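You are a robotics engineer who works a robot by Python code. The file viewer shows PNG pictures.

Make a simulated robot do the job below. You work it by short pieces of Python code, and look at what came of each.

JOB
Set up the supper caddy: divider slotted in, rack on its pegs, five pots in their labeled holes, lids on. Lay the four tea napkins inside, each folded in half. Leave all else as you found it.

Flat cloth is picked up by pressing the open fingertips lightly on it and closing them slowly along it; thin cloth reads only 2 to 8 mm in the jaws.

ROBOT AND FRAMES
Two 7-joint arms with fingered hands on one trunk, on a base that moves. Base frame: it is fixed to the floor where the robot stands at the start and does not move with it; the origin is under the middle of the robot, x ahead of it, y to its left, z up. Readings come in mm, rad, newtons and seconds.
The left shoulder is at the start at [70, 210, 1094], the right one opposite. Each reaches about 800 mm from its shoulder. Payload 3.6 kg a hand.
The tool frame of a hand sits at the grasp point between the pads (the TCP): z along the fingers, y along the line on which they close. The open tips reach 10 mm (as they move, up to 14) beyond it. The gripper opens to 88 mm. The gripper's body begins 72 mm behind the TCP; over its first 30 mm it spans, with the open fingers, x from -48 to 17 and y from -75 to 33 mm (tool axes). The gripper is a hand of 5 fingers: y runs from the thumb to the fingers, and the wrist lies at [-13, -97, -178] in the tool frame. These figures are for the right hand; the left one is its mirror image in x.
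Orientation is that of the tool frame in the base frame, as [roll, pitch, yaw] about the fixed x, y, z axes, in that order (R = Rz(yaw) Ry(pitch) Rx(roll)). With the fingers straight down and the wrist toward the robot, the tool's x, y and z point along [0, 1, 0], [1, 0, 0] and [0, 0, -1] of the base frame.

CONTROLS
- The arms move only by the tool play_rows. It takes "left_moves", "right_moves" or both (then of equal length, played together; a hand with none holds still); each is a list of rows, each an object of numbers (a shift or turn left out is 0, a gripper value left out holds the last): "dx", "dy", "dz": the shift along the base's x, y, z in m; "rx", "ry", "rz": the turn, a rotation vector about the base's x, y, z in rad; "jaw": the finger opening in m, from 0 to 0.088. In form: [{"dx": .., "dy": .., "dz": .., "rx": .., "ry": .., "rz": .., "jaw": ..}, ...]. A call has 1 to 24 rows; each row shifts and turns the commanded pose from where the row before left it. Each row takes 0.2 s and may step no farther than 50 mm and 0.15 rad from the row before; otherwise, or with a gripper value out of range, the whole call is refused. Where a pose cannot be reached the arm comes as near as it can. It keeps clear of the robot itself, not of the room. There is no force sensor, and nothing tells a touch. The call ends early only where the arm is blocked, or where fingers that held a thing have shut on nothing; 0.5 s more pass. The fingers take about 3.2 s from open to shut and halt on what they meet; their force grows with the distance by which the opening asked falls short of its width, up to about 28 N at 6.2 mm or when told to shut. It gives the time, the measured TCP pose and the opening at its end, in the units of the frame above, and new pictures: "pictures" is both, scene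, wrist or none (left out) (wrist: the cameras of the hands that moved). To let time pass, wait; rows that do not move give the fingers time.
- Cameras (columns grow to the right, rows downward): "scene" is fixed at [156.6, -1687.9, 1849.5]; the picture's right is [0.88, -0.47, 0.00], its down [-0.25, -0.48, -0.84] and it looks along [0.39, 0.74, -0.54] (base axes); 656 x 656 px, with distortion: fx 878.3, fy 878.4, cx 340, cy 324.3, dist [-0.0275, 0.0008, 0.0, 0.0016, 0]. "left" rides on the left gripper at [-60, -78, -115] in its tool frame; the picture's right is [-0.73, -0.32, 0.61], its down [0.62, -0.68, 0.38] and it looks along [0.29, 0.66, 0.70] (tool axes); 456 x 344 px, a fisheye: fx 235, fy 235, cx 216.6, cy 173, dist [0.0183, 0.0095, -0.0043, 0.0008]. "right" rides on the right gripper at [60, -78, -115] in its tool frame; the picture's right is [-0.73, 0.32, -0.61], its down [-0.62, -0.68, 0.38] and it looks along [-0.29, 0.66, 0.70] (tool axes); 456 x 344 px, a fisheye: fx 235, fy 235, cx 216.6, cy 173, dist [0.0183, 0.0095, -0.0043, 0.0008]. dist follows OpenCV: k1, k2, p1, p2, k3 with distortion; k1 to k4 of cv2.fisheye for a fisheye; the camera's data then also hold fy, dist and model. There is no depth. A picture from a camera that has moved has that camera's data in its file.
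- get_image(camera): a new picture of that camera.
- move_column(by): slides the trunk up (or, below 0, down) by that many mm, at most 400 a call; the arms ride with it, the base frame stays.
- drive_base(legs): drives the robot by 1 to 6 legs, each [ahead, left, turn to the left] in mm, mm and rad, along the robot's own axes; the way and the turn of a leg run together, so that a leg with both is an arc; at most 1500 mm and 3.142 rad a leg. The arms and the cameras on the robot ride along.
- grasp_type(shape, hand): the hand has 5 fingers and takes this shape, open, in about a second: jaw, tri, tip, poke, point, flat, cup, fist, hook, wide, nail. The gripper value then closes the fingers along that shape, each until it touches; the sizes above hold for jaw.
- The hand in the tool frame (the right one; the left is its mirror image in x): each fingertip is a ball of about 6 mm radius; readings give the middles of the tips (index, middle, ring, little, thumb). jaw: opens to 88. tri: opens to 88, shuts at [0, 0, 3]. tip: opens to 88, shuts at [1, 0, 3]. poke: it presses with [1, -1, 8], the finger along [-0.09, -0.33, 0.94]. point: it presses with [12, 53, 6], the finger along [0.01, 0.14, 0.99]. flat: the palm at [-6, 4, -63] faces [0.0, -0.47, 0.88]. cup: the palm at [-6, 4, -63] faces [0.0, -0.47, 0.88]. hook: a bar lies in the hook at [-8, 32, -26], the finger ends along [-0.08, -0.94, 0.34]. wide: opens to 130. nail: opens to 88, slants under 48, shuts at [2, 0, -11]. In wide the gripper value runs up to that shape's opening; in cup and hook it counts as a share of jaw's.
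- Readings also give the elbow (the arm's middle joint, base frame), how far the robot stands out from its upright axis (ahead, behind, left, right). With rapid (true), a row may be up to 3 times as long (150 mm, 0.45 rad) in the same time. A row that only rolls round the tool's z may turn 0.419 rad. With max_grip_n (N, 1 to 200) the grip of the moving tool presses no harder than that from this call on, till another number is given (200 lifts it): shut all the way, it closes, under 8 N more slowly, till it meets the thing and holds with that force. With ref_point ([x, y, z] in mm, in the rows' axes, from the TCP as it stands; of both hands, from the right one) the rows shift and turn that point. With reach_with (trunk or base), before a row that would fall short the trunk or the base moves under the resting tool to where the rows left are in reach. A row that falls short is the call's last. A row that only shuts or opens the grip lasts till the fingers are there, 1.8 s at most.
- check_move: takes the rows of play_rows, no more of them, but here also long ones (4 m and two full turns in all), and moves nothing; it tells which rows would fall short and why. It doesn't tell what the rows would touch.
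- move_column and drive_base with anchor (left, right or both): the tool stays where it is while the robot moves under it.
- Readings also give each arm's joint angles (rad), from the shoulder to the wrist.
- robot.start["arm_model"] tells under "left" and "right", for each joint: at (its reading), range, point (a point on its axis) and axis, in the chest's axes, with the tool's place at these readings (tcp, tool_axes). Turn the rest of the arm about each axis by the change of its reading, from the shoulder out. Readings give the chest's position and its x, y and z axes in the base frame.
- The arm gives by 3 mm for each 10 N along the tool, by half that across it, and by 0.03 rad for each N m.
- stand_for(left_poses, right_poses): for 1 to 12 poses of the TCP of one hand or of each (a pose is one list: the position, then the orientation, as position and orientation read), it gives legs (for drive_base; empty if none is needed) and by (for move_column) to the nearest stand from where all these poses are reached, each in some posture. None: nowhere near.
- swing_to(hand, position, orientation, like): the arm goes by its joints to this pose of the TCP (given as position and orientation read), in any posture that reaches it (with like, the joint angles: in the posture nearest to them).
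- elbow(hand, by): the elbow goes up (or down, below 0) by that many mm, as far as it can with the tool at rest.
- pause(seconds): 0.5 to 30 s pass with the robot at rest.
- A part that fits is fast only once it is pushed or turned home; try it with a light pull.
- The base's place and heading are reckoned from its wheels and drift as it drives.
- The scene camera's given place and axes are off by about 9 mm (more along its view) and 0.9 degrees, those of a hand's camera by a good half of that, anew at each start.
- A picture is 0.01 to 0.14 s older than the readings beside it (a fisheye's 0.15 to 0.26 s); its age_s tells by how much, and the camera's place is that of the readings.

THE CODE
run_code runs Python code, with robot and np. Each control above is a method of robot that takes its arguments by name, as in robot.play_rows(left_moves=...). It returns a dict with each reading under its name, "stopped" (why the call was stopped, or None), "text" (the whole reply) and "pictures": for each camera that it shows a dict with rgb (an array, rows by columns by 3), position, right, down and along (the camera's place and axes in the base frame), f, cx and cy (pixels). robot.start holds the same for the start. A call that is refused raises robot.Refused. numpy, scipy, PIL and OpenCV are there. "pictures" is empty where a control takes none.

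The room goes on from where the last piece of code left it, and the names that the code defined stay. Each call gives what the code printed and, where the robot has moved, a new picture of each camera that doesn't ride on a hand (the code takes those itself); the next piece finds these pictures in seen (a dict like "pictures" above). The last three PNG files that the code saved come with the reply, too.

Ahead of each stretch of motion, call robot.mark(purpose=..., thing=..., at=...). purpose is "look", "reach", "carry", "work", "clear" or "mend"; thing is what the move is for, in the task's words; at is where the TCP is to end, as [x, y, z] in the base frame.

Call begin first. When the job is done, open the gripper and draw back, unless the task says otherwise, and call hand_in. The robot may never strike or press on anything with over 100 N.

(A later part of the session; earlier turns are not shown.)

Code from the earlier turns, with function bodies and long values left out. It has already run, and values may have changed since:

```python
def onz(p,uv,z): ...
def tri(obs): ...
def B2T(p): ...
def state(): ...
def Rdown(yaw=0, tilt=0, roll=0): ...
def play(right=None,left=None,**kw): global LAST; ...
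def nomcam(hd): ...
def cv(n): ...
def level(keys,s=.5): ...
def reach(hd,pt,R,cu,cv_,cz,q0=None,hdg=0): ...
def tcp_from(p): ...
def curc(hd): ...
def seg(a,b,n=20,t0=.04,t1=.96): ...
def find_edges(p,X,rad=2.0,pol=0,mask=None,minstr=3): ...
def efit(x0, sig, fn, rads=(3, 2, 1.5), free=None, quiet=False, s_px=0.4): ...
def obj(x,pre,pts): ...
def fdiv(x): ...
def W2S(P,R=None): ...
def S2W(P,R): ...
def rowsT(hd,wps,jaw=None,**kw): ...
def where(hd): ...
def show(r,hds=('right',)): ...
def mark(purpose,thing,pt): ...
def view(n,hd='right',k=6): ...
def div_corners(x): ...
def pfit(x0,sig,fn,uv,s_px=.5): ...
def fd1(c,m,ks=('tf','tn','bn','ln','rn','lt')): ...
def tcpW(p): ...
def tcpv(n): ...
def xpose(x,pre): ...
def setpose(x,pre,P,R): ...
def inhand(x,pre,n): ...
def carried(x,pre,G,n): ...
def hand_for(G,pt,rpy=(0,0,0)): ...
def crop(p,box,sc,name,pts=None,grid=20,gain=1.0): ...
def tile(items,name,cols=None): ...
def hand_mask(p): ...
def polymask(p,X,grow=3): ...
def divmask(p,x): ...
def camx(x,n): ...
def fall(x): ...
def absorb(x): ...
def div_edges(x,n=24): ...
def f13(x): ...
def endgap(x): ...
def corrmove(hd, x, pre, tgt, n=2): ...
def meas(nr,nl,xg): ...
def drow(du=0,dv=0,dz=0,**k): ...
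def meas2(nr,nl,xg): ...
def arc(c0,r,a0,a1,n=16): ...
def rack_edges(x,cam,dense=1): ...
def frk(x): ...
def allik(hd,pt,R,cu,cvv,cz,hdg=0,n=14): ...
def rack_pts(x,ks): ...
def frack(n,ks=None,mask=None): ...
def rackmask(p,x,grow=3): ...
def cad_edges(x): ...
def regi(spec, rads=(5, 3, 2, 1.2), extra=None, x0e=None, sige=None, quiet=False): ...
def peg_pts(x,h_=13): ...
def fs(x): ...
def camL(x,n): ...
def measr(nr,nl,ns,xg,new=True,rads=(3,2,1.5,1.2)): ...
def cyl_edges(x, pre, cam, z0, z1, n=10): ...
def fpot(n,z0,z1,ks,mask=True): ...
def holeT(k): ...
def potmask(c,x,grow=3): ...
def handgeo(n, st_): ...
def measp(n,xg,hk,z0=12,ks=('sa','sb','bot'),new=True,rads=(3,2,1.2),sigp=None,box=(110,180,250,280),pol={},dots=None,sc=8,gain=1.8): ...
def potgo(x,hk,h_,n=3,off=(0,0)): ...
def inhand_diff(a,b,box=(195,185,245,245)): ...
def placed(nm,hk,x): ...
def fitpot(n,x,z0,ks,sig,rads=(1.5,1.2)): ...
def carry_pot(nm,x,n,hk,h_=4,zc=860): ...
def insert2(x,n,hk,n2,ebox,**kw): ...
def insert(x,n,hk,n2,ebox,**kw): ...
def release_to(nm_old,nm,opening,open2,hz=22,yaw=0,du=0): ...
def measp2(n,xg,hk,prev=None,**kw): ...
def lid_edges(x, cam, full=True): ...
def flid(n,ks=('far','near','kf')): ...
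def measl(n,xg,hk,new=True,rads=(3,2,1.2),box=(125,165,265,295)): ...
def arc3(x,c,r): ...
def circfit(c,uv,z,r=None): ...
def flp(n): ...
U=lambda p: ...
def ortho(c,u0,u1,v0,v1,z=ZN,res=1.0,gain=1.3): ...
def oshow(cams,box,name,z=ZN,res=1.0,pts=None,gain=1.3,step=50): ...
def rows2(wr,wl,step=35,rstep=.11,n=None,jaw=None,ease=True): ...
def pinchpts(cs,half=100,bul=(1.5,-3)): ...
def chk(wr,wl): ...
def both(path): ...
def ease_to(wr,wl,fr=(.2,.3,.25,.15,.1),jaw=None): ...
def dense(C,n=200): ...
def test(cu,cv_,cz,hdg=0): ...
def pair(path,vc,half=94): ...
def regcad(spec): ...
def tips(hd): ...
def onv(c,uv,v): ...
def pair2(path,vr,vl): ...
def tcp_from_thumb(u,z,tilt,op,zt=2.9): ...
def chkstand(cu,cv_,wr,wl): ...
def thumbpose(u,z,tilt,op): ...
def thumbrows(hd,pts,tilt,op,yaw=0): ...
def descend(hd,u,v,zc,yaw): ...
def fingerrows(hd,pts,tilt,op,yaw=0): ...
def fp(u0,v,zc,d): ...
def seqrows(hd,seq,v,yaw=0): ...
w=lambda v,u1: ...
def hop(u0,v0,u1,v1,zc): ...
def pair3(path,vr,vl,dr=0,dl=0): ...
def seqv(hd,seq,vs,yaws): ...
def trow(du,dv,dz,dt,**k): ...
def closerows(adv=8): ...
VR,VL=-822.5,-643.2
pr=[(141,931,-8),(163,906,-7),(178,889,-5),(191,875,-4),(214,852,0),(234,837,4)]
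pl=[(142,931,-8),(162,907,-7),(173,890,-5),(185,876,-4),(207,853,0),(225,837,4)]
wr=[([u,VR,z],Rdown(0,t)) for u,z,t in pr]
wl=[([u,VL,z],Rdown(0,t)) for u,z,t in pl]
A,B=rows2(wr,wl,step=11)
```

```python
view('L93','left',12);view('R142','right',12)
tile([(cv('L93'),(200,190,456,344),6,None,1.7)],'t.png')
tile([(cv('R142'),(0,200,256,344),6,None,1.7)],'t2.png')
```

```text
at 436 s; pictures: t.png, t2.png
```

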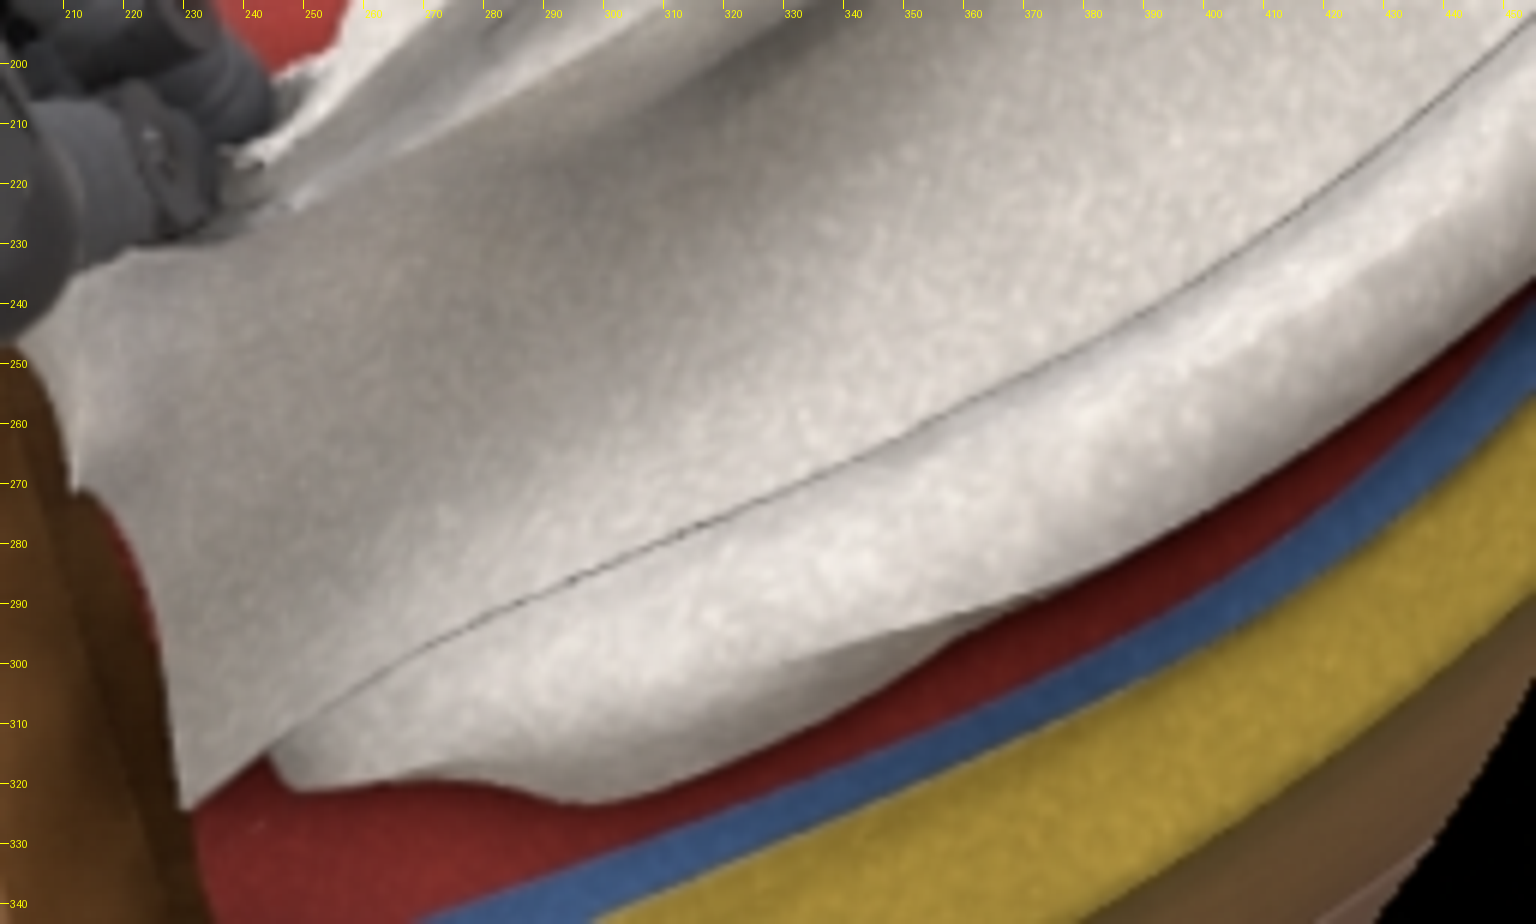

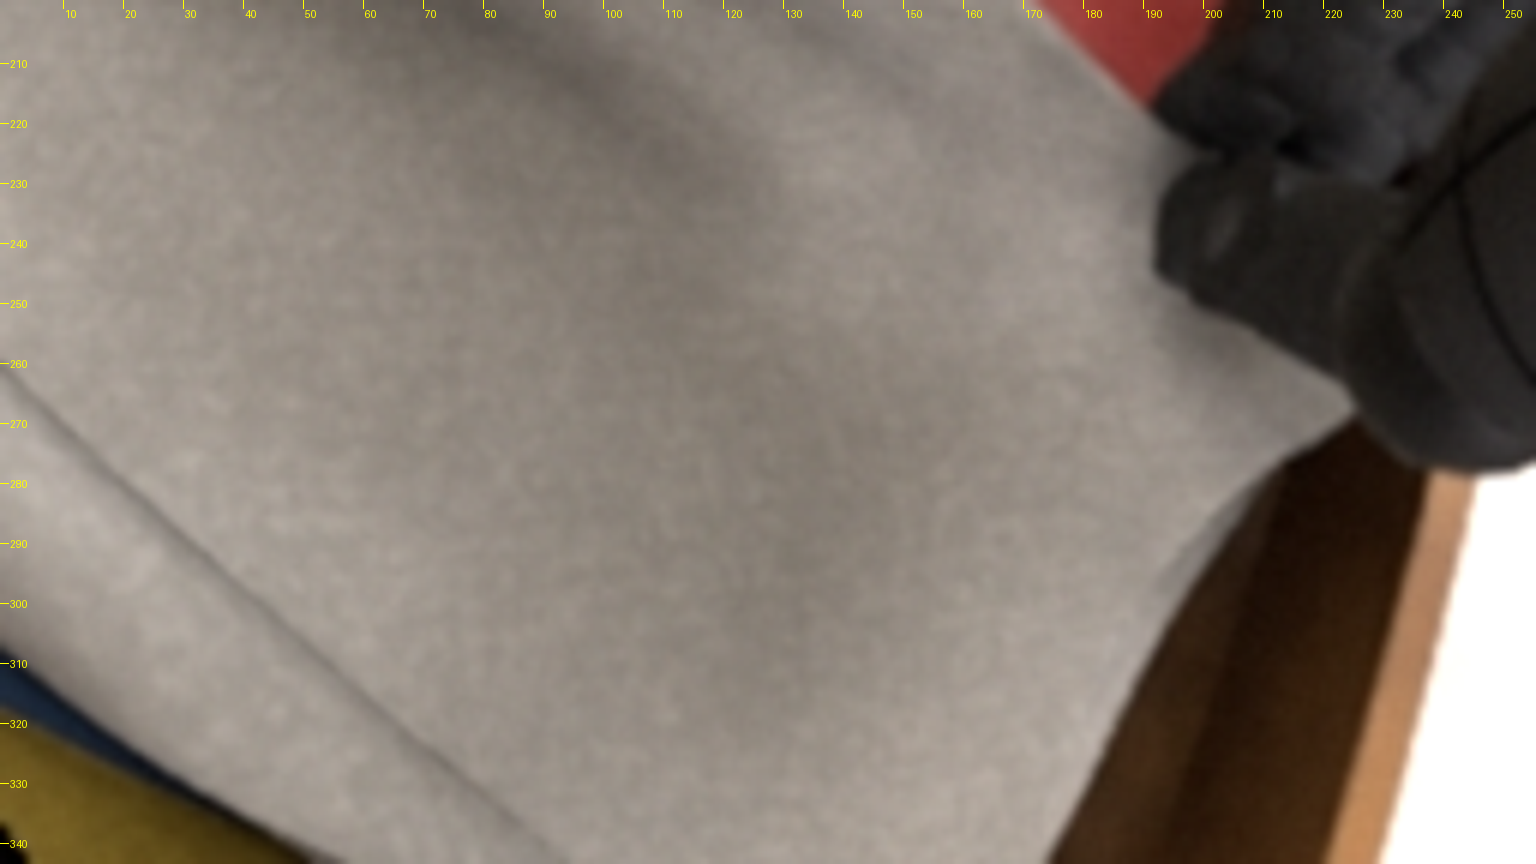

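```python
pr=[(212,866,0),(180,910,-5),(160,945,-8),(142,957,-8),(129,951,-8),(128,931,-8)]
pl=[(206,866,0),(178,910,-5),(160,945,-8),(144,956,-8),(133,949,-8),(132,928,-8)]
wr=[([u,VR,z],Rdown(0,t)) for u,z,t in pr];wl=[([u,VL,z],Rdown(0,t)) for u,z,t in pl]
mark('mend','white tea napkin',[128,VR,931])
A,B=rows2(wr,wl,step=14)
print(len(A))
play(right=A,left=B)
view('R143','right');view('L94','left');view('S44','scene')
tile([(cv('L94'),(0,0,456,344),2),(cv('R143'),(0,0,456,344),2)],'t.png')
tile([(cv('S44'),(320,280,560,500),4)],'s.png')
```

```text
15
right T [ 127.7 -823.   931.5] rpy [0.09, 7.86, -0.52] w 0.0 stop None t 439.7 chest 1091.5
left T [ 132.4 -643.2  928.3] rpy [-0.05, 7.72, -0.01] w 0.0 stop None t 439.7 chest 1091.5
at 440 s; pictures: scene, t.png, s.png
```

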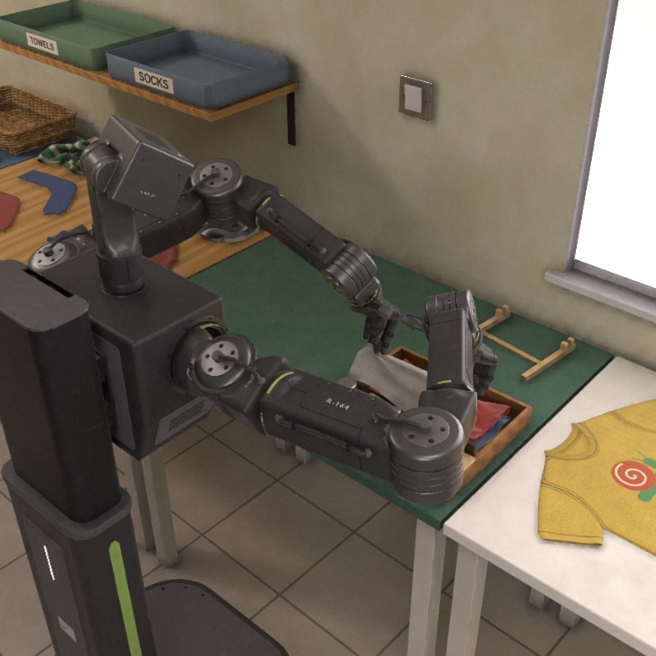

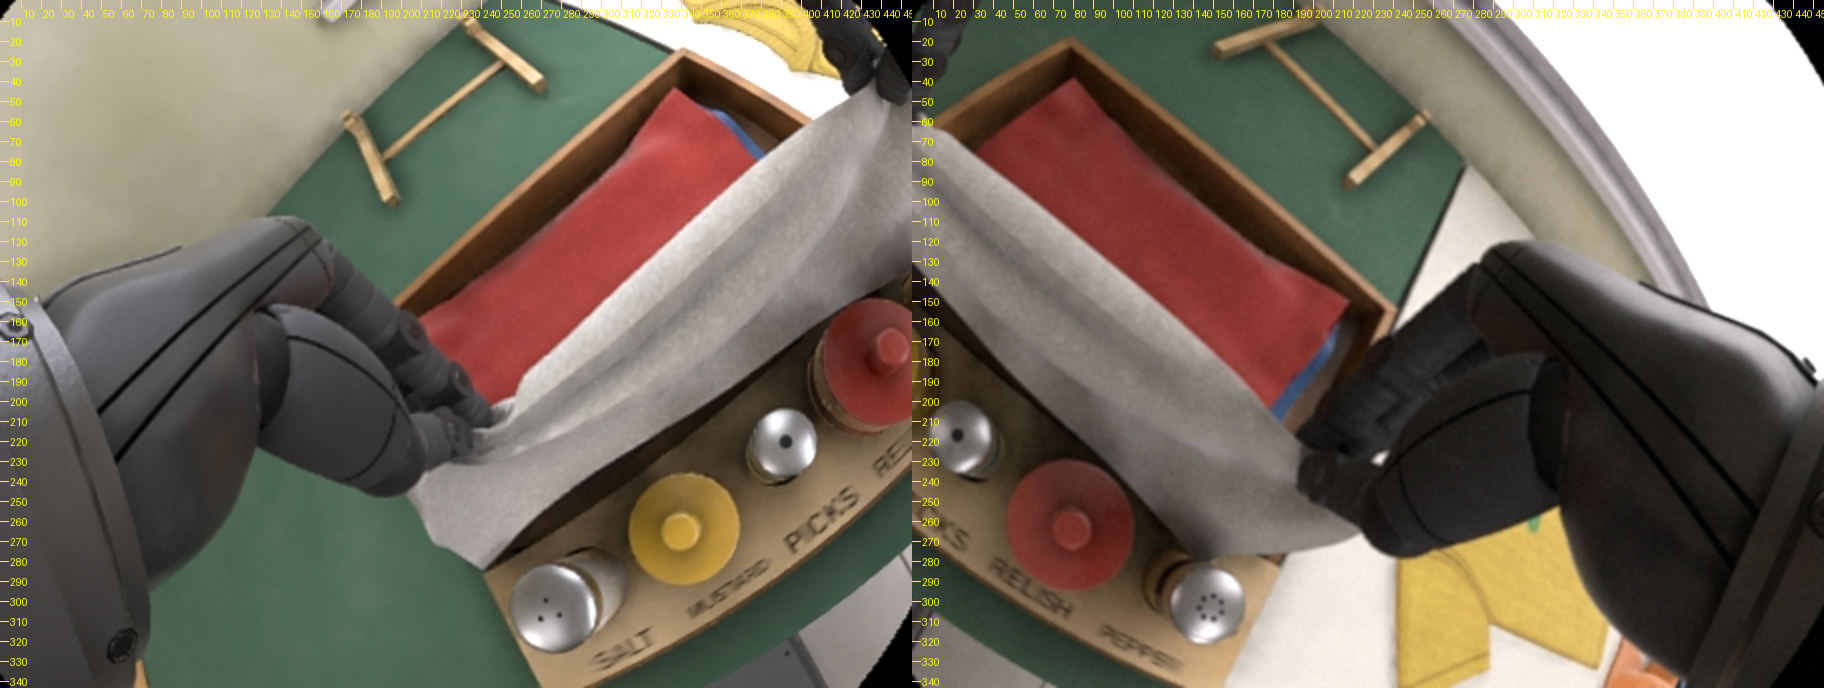

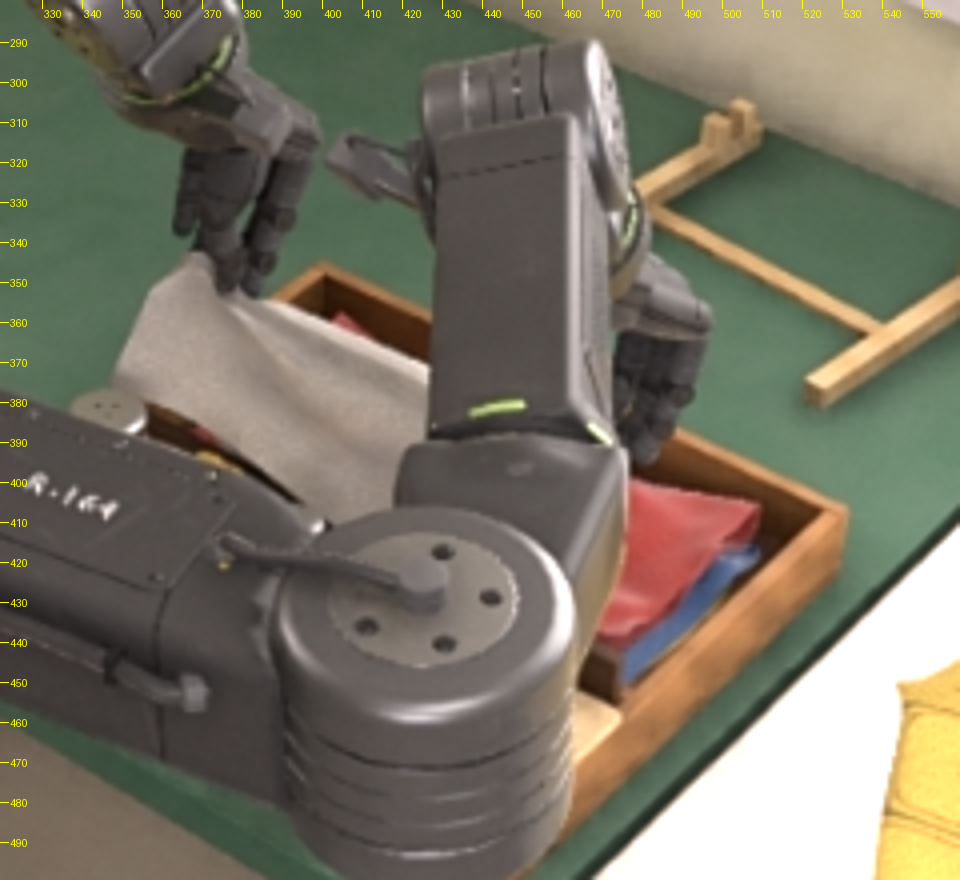

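```python
view('S45','scene',16)
tile([(cv('S45'),(335,335,425,425),10,None,2.0),(cv('S42'),(335,335,425,425),10,None,2.0)],'s.png')
tile([(cv('L94'),(200,190,370,320),8,None,2.2)],'t.png')
```

```text
at 440 s; pictures: s.png, t.png
```

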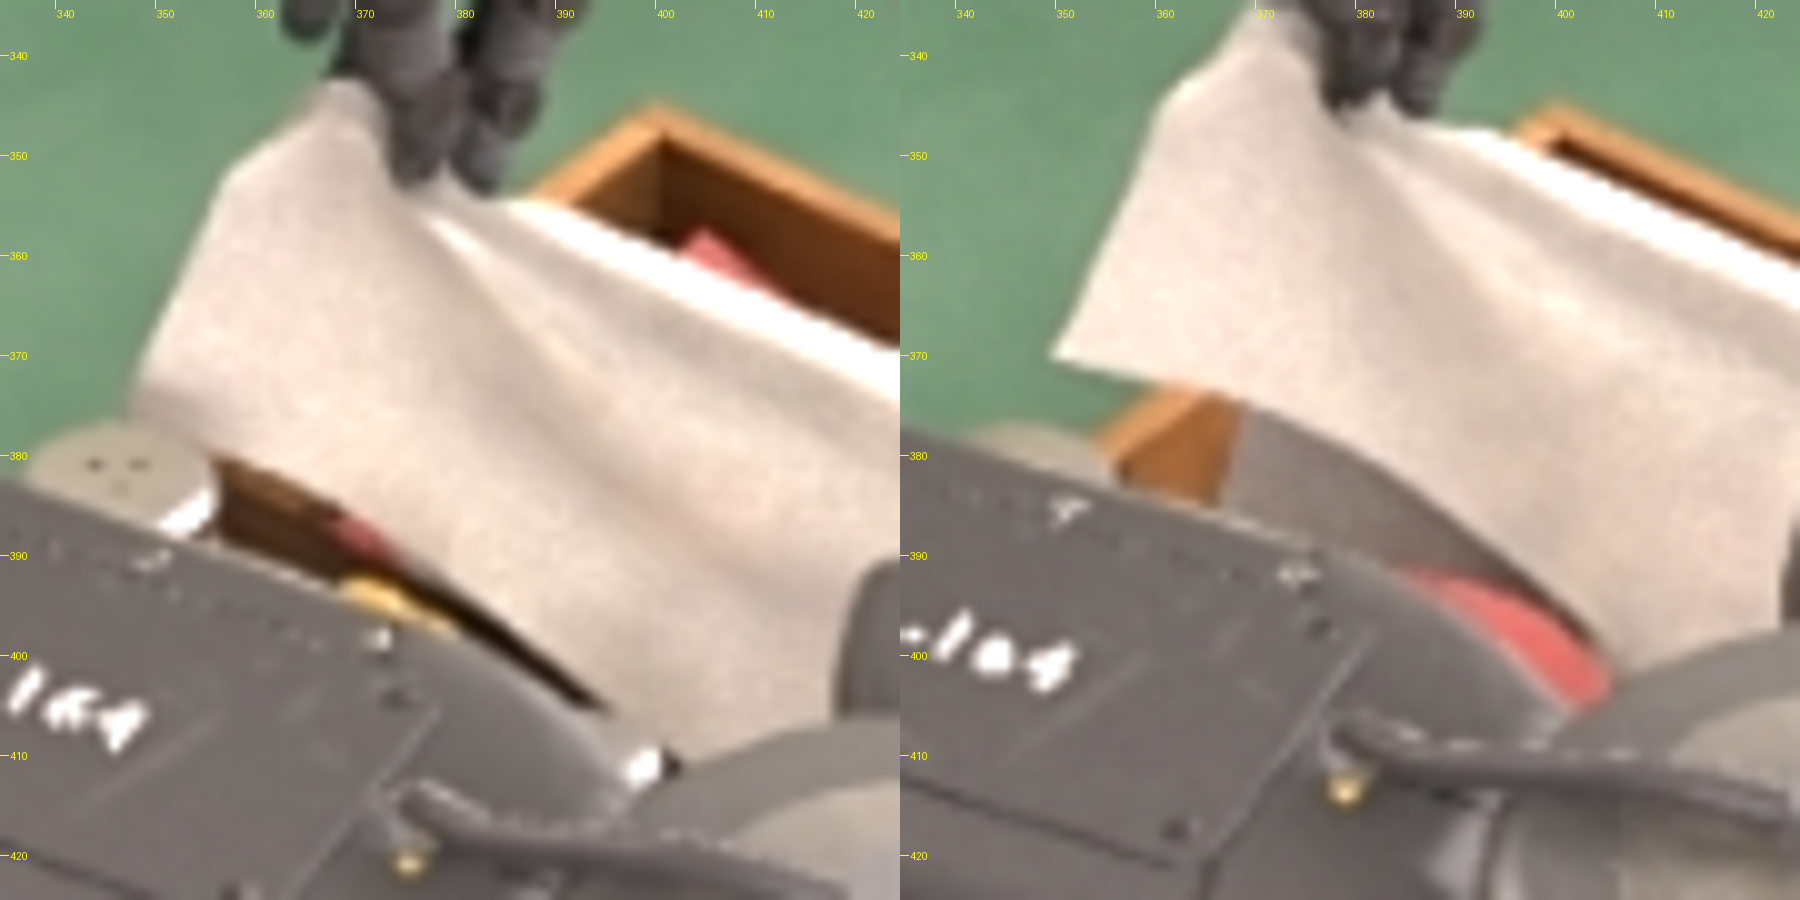

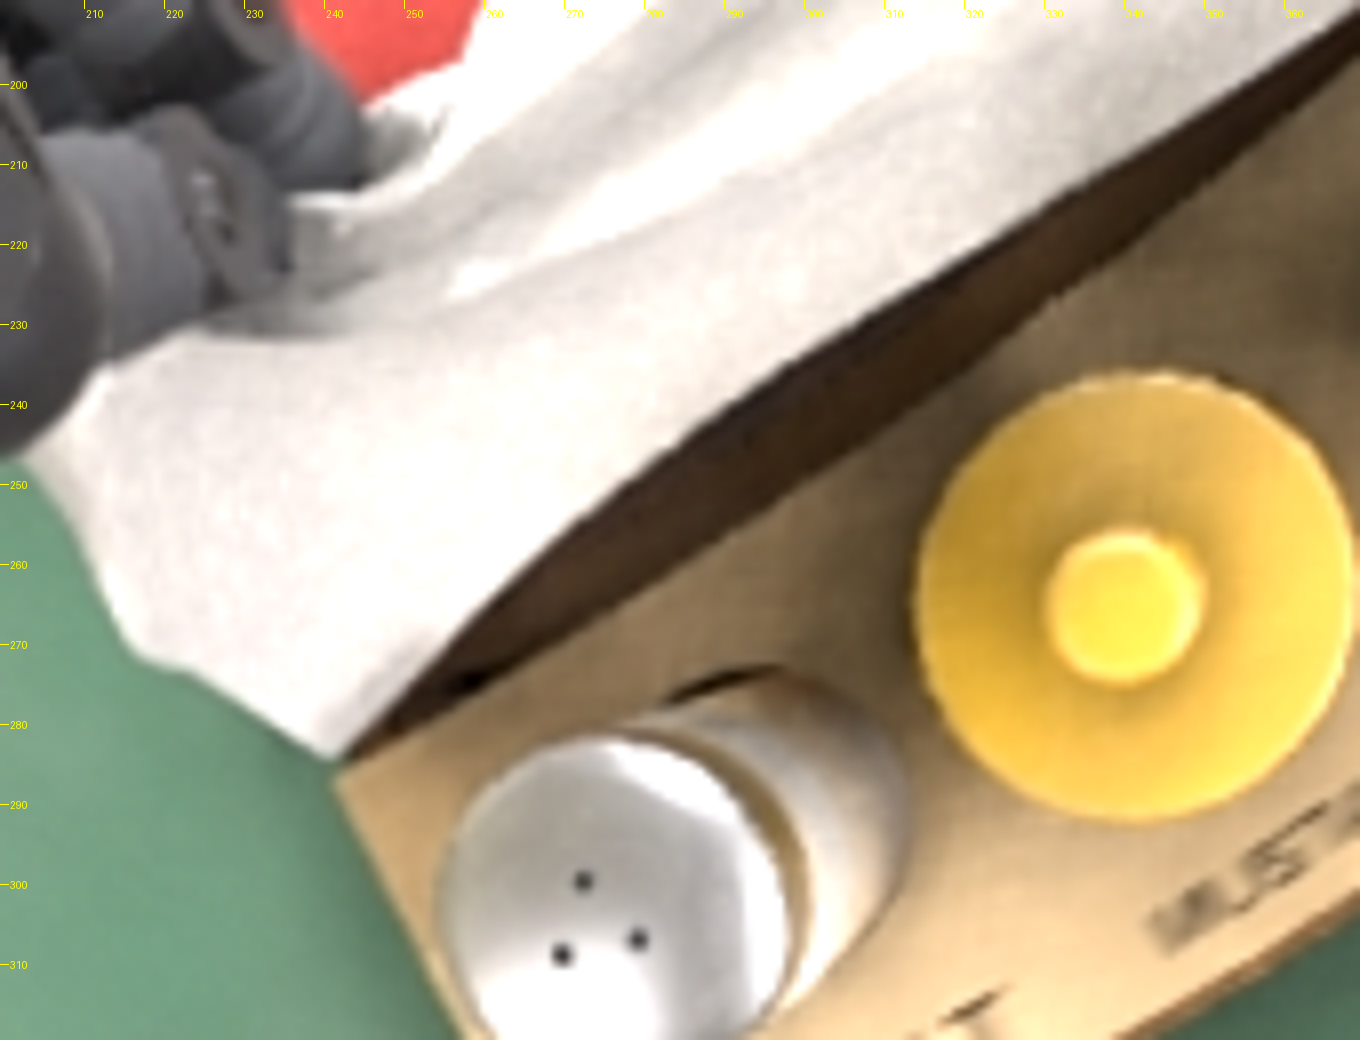

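```python
for v in (-615,-622,-630): print(v,onv(cv('S45'),(374,390),v),onv(cv('S42'),(366.5,384),v),onv(cv('S42'),(368.5,376),v))
print(B2T(onz(cv('S45'),(368,387),806)))
```

```text
-615 [ 160.3 -615.   795.4] [ 136.7 -615.   823.9] [ 142.2 -615.   839.7]
-622 [ 151.3 -622.   804.3] [ 127.9 -622.   832.6] [ 133.4 -622.   848.3]
-630 [ 141.  -630.   814.6] [ 117.8 -630.   842.6] [ 123.3 -630.   858.1]
[ 149.4 -608.8  806. ]
at 440 s; pictures: none, as the robot has not moved
```

```python
sr=[(125,939,-8),(118,947,-8),(110,948,-8),(107,943,-8),(107,935,-8),(108,928,-8),(116,924,-8),(126,921,-8),(137,916,-8),(148,909,-7),(160,900,-6),(173,889,-5),(186,878,-4),(199,867,-2),(211,857,0),(222,848,2),(230,843,4)]
sl=[(129,936,-8),(122,945,-8),(114,947,-8),(111,942,-8),(111,934,-8),(112,927,-8),(120,923,-8),(130,920,-8),(140,915,-8),(150,908,-7),(160,899,-6),(170,889,-5),(180,879,-4),(190,869,-2),(199,860,0),(207,852,2),(213,847,4)]
A=seqrows('right',[(*s,None) for s in sr],VR);B=seqrows('left',[(*s,None) for s in sl],VL)
play(right=A,left=B)
view('R144','right');view('L95','left');view('S46','scene')
tile([(cv('L95'),(0,0,456,344),2),(cv('R144'),(0,0,456,344),2)],'t.png')
oshow([cv('L95'),cv('R144')],(60,320,-900,-560),'o.png',z=813,res=.45,gain=1.5)
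```

```text
right T [ 229.8 -822.3  842.8] rpy [0.09, -3.77, 0.15] w 0.0 stop None t 444.2 chest 1093.8
left T [ 213.  -643.2  847. ] rpy [0.34, -3.6, -0.09] w 0.0 stop None t 444.2 chest 1093.8
at 444 s; pictures: scene, t.png, o.png
```

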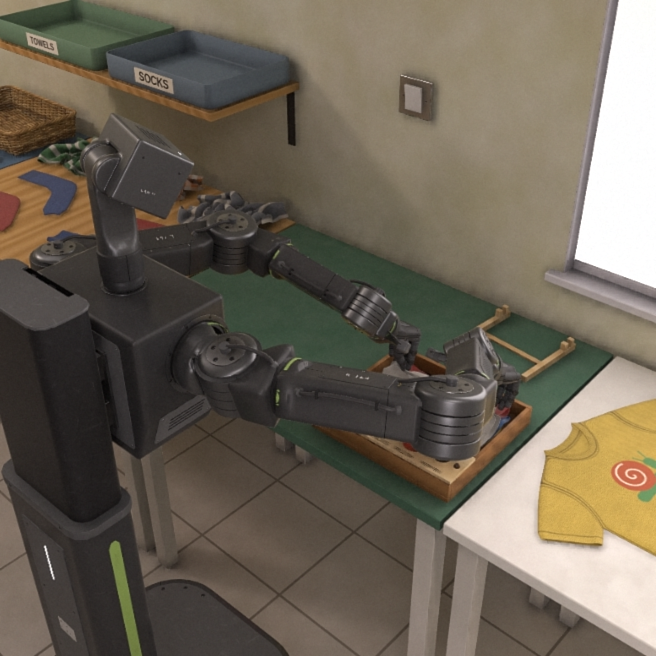

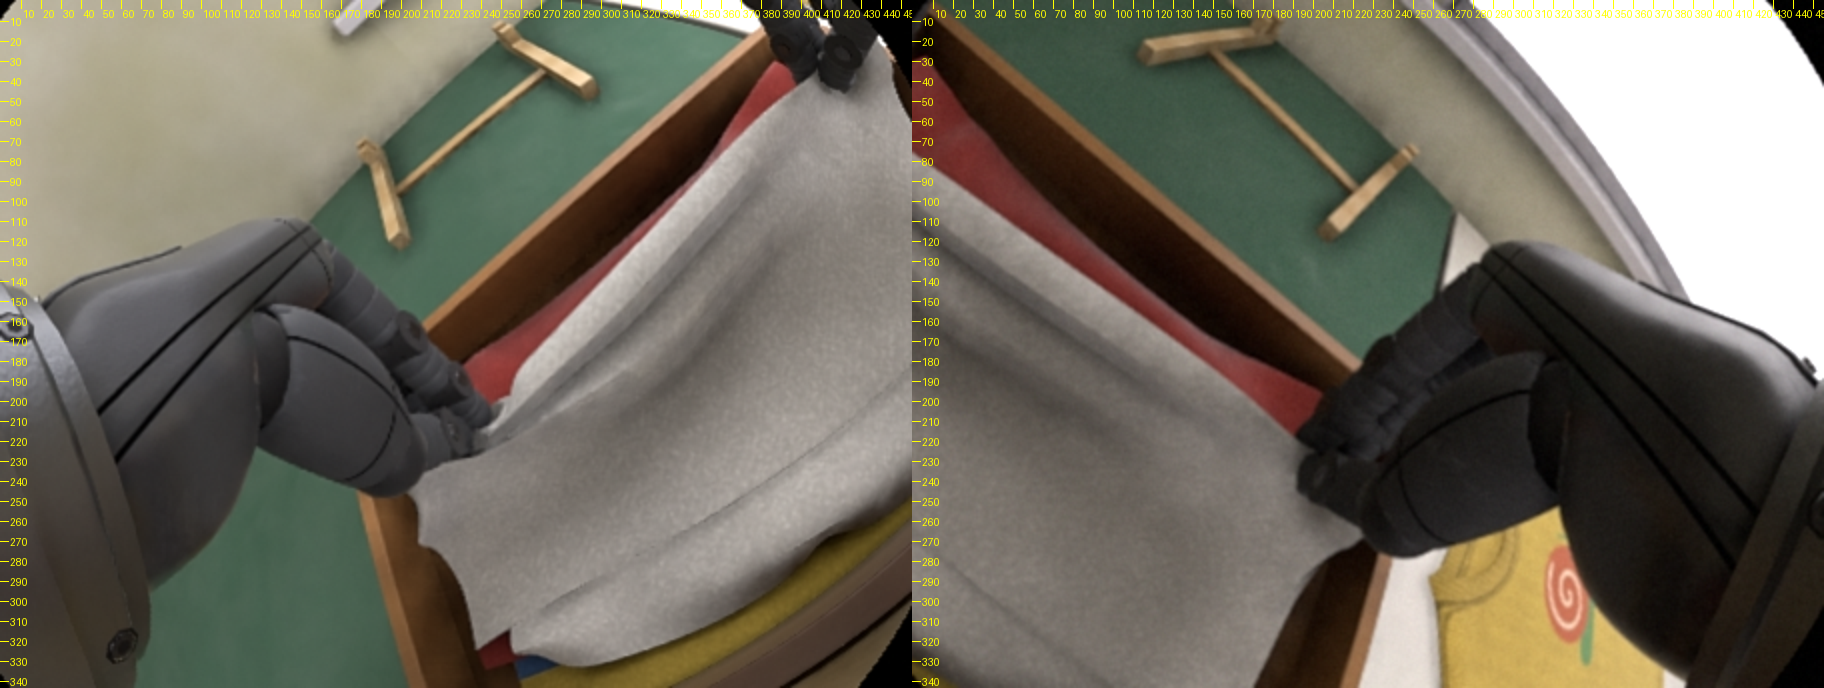

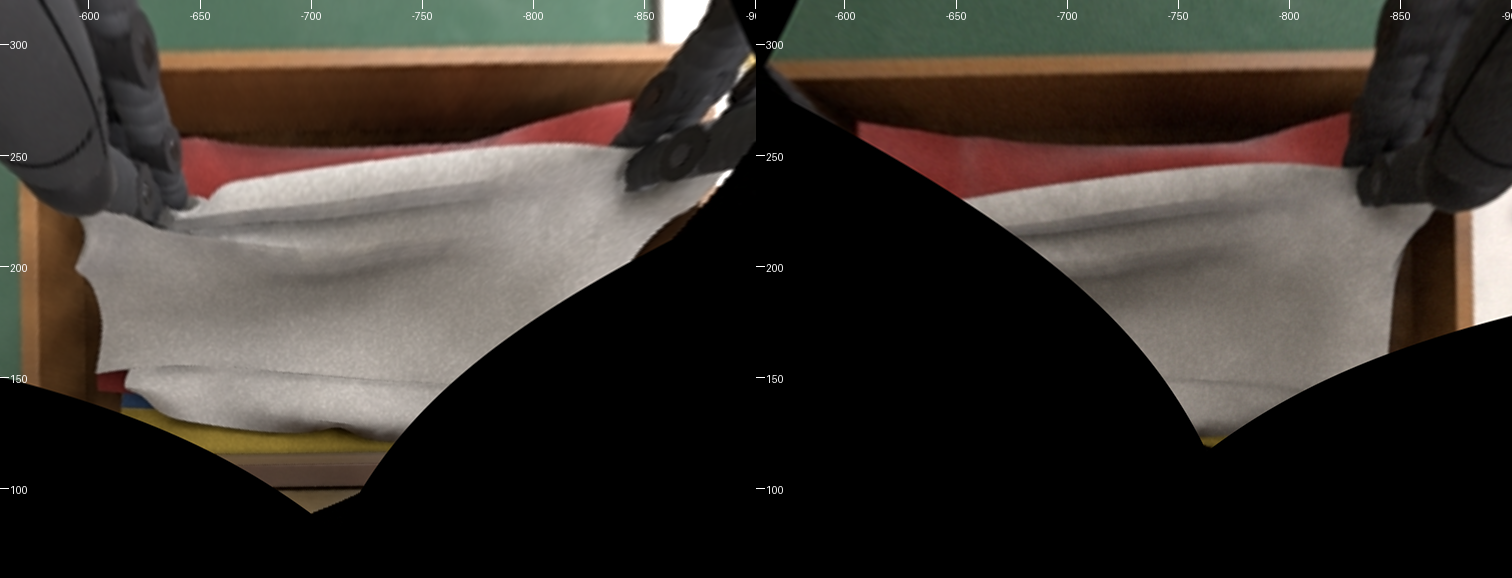

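```python
print(where('right'),where('left'))
view('L96','left',12);view('R145','right',12);view('S47','scene',12)
tile([(cv('L96'),(200,190,456,344),6,None,1.8)],'t.png')
tile([(cv('S47'),(365,335,545,475),7,None,1.8)],'s.png')
```

```text
(array([ 229.8, -822.3,  842.8]), array([ 0.1, -3.8,  0.2])) (array([ 213. , -643.2,  847. ]), array([ 0.3, -3.6, -0.1]))
at 444 s; pictures: t.png, s.png
```

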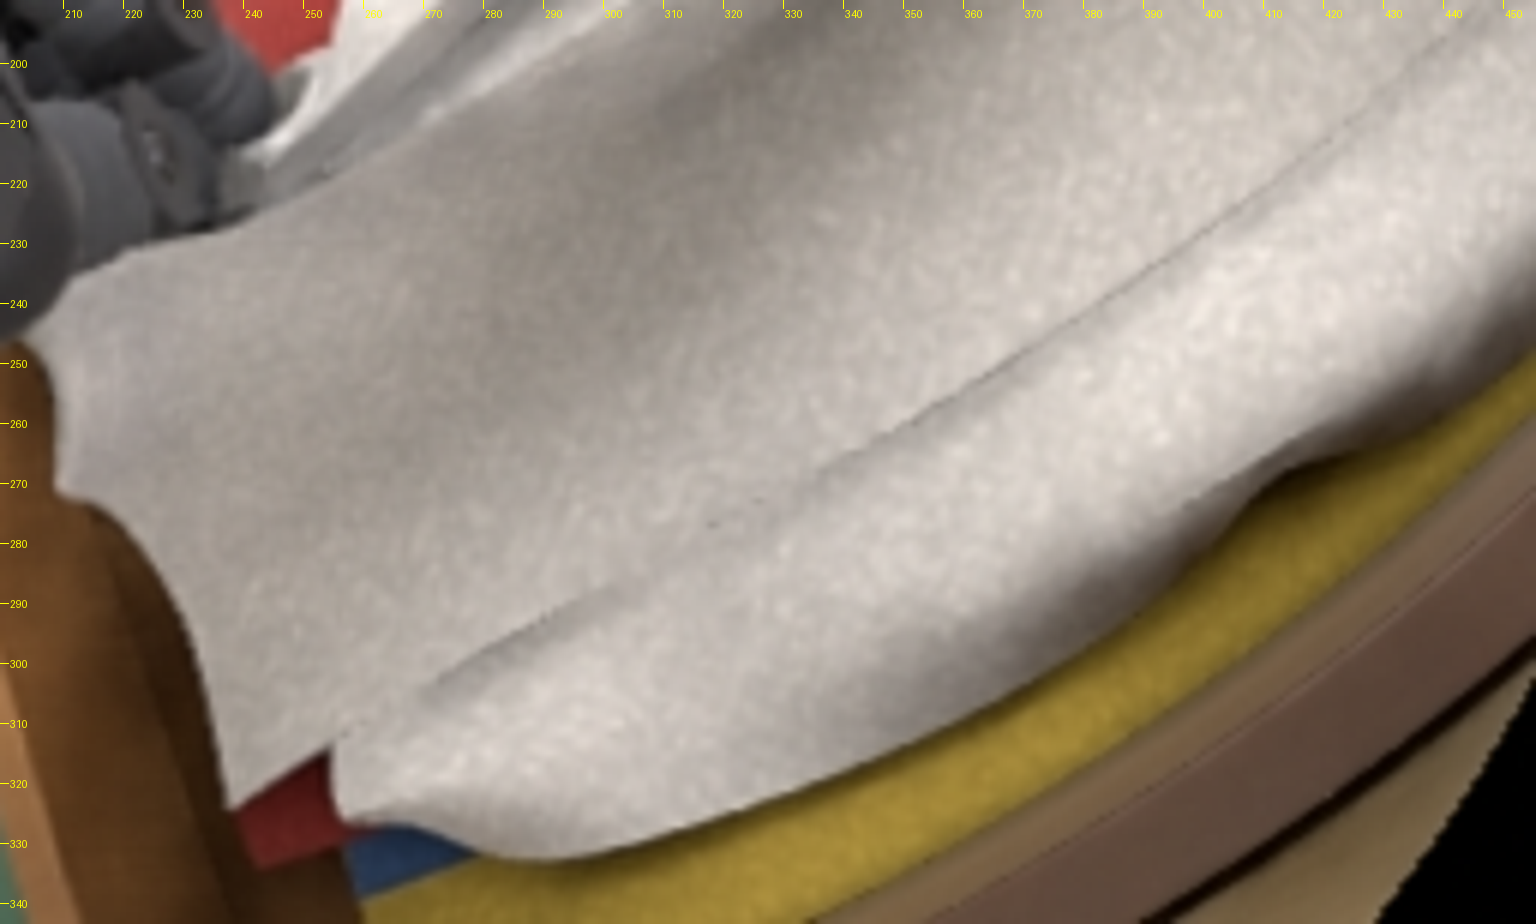

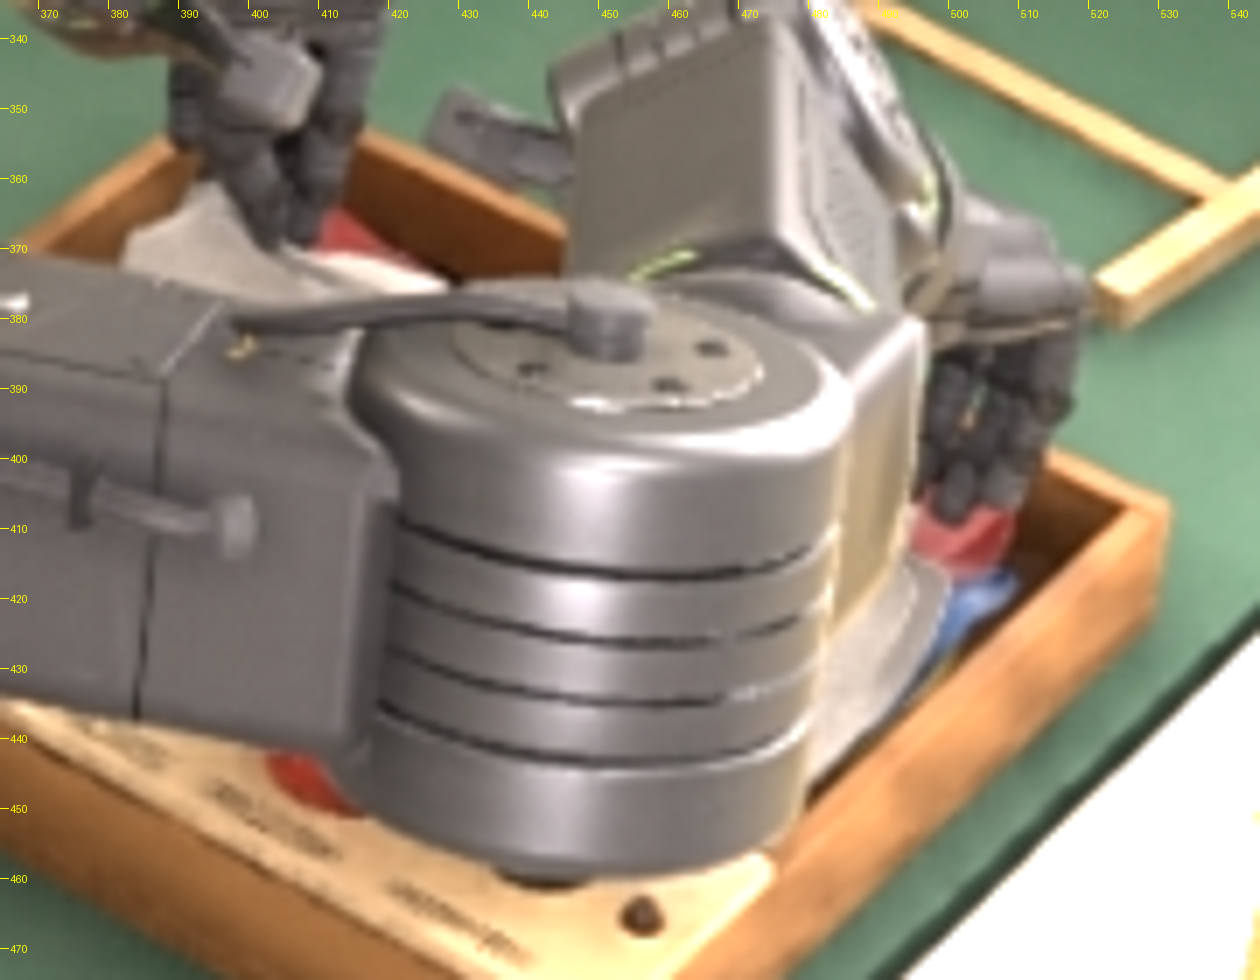

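```python
mark('clear','white tea napkin',[222,VR,940])
def rel(du):
    return [{'jaw':.03},{'dx':0.},{'dx':0.},drow(0,0,5),drow(0,0,9),drow(du*.1,0,14),drow(du*.2,0,18,jaw=.06),drow(du*.3,0,20),drow(du*.25,0,18),drow(du*.15,0,10)]
play(right=rel(-12),left=rel(0))
view('R146','right',10);view('L97','left',10);view('S48','scene',10)
tile([(cv('L97'),(0,0,456,344),2),(cv('R146'),(0,0,456,344),2)],'t.png')
oshow([cv('L97'),cv('R146')],(60,320,-900,-560),'o.png',z=813,res=.45,gain=1.5)
```

```text
right T [ 218.3 -822.8  936.4] rpy [0.05, -3.81, 0.12] w 61.1 stop None t 447.6 chest 1092.9
left T [ 213.2 -643.2  940.5] rpy [0.01, -3.87, -0.06] w 60.5 stop None t 447.6 chest 1092.9
at 448 s; pictures: scene, t.png, o.png
```

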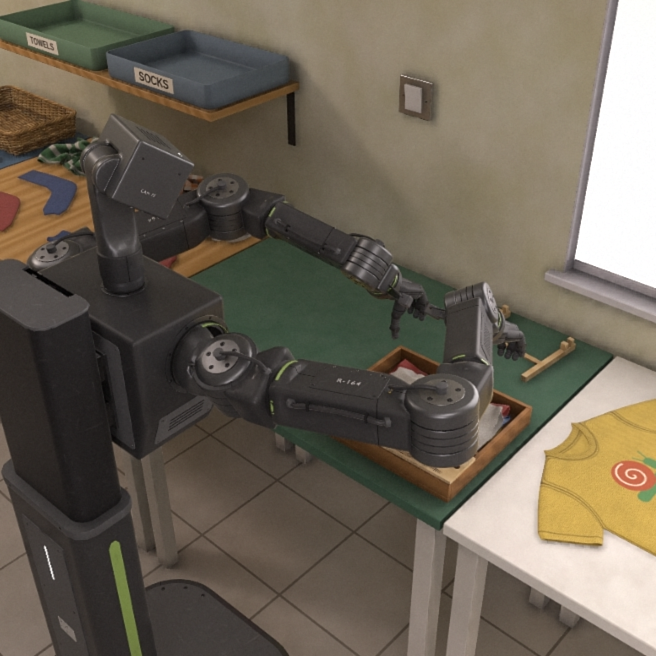

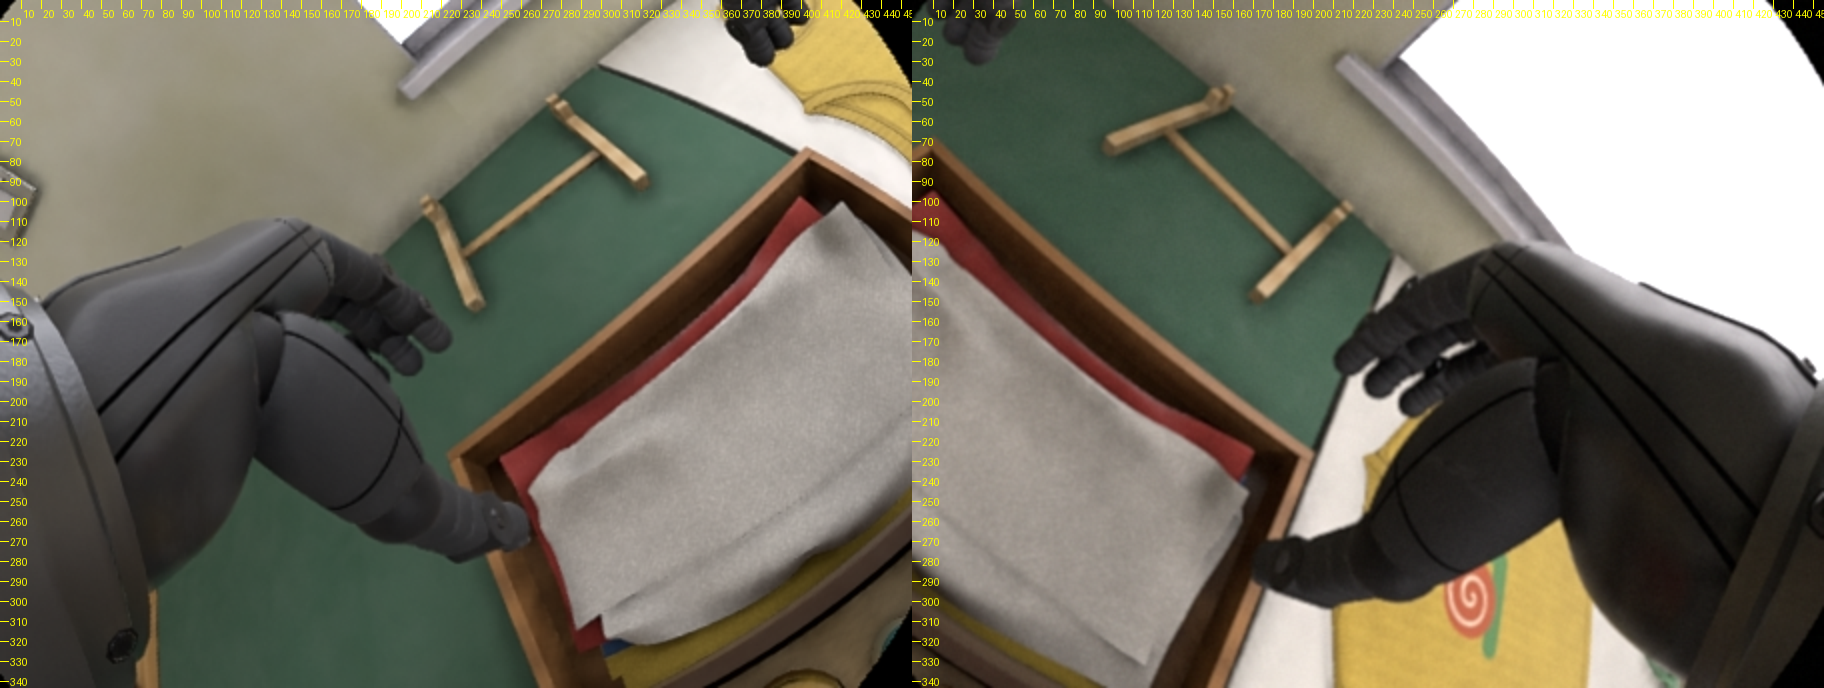

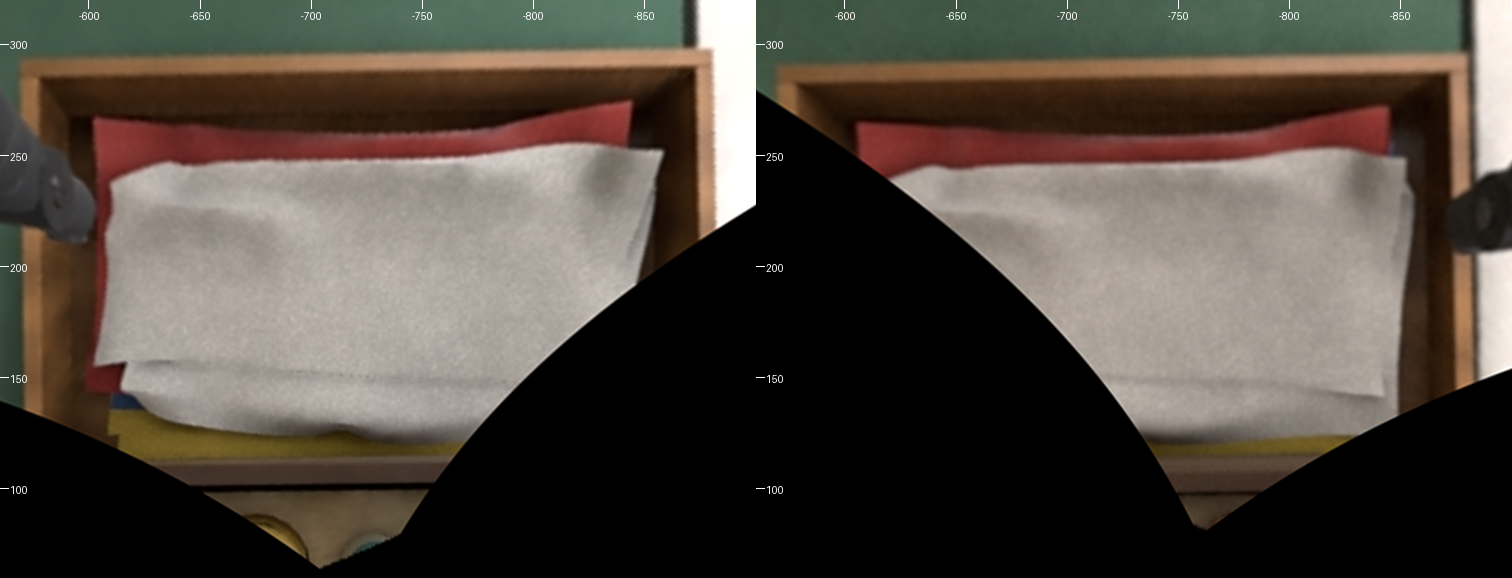

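```python
tile([(cv('L97'),(240,70,456,344),4,None,1.7),(cv('R146'),(0,70,216,344),4,None,1.7)],'t.png')
tile([(cv('S48'),(365,335,545,475),7,None,1.7)],'s.png')
for nm,o in [('fold r',[(cv('L97'),(421,101)),(cv('R146'),(168,245))]),('red r',[(cv('L97'),(401,97.5)),(cv('R146'),(171,226))]),('rim fr',[(cv('L97'),(403,74)),(cv('R146'),(200,226))])]:
    X,e=tri(o);print(nm,B2T(X),e)
```

```text
fold r [ 241.5 -845.4  830.4] [0.3, 0.3]
red r [ 271.6 -844.7  814.2] [0.8, 0.8]
rim fr [ 296.2 -879.3  812.3] [0.4, 0.4]
at 448 s; pictures: t.png, s.png
```

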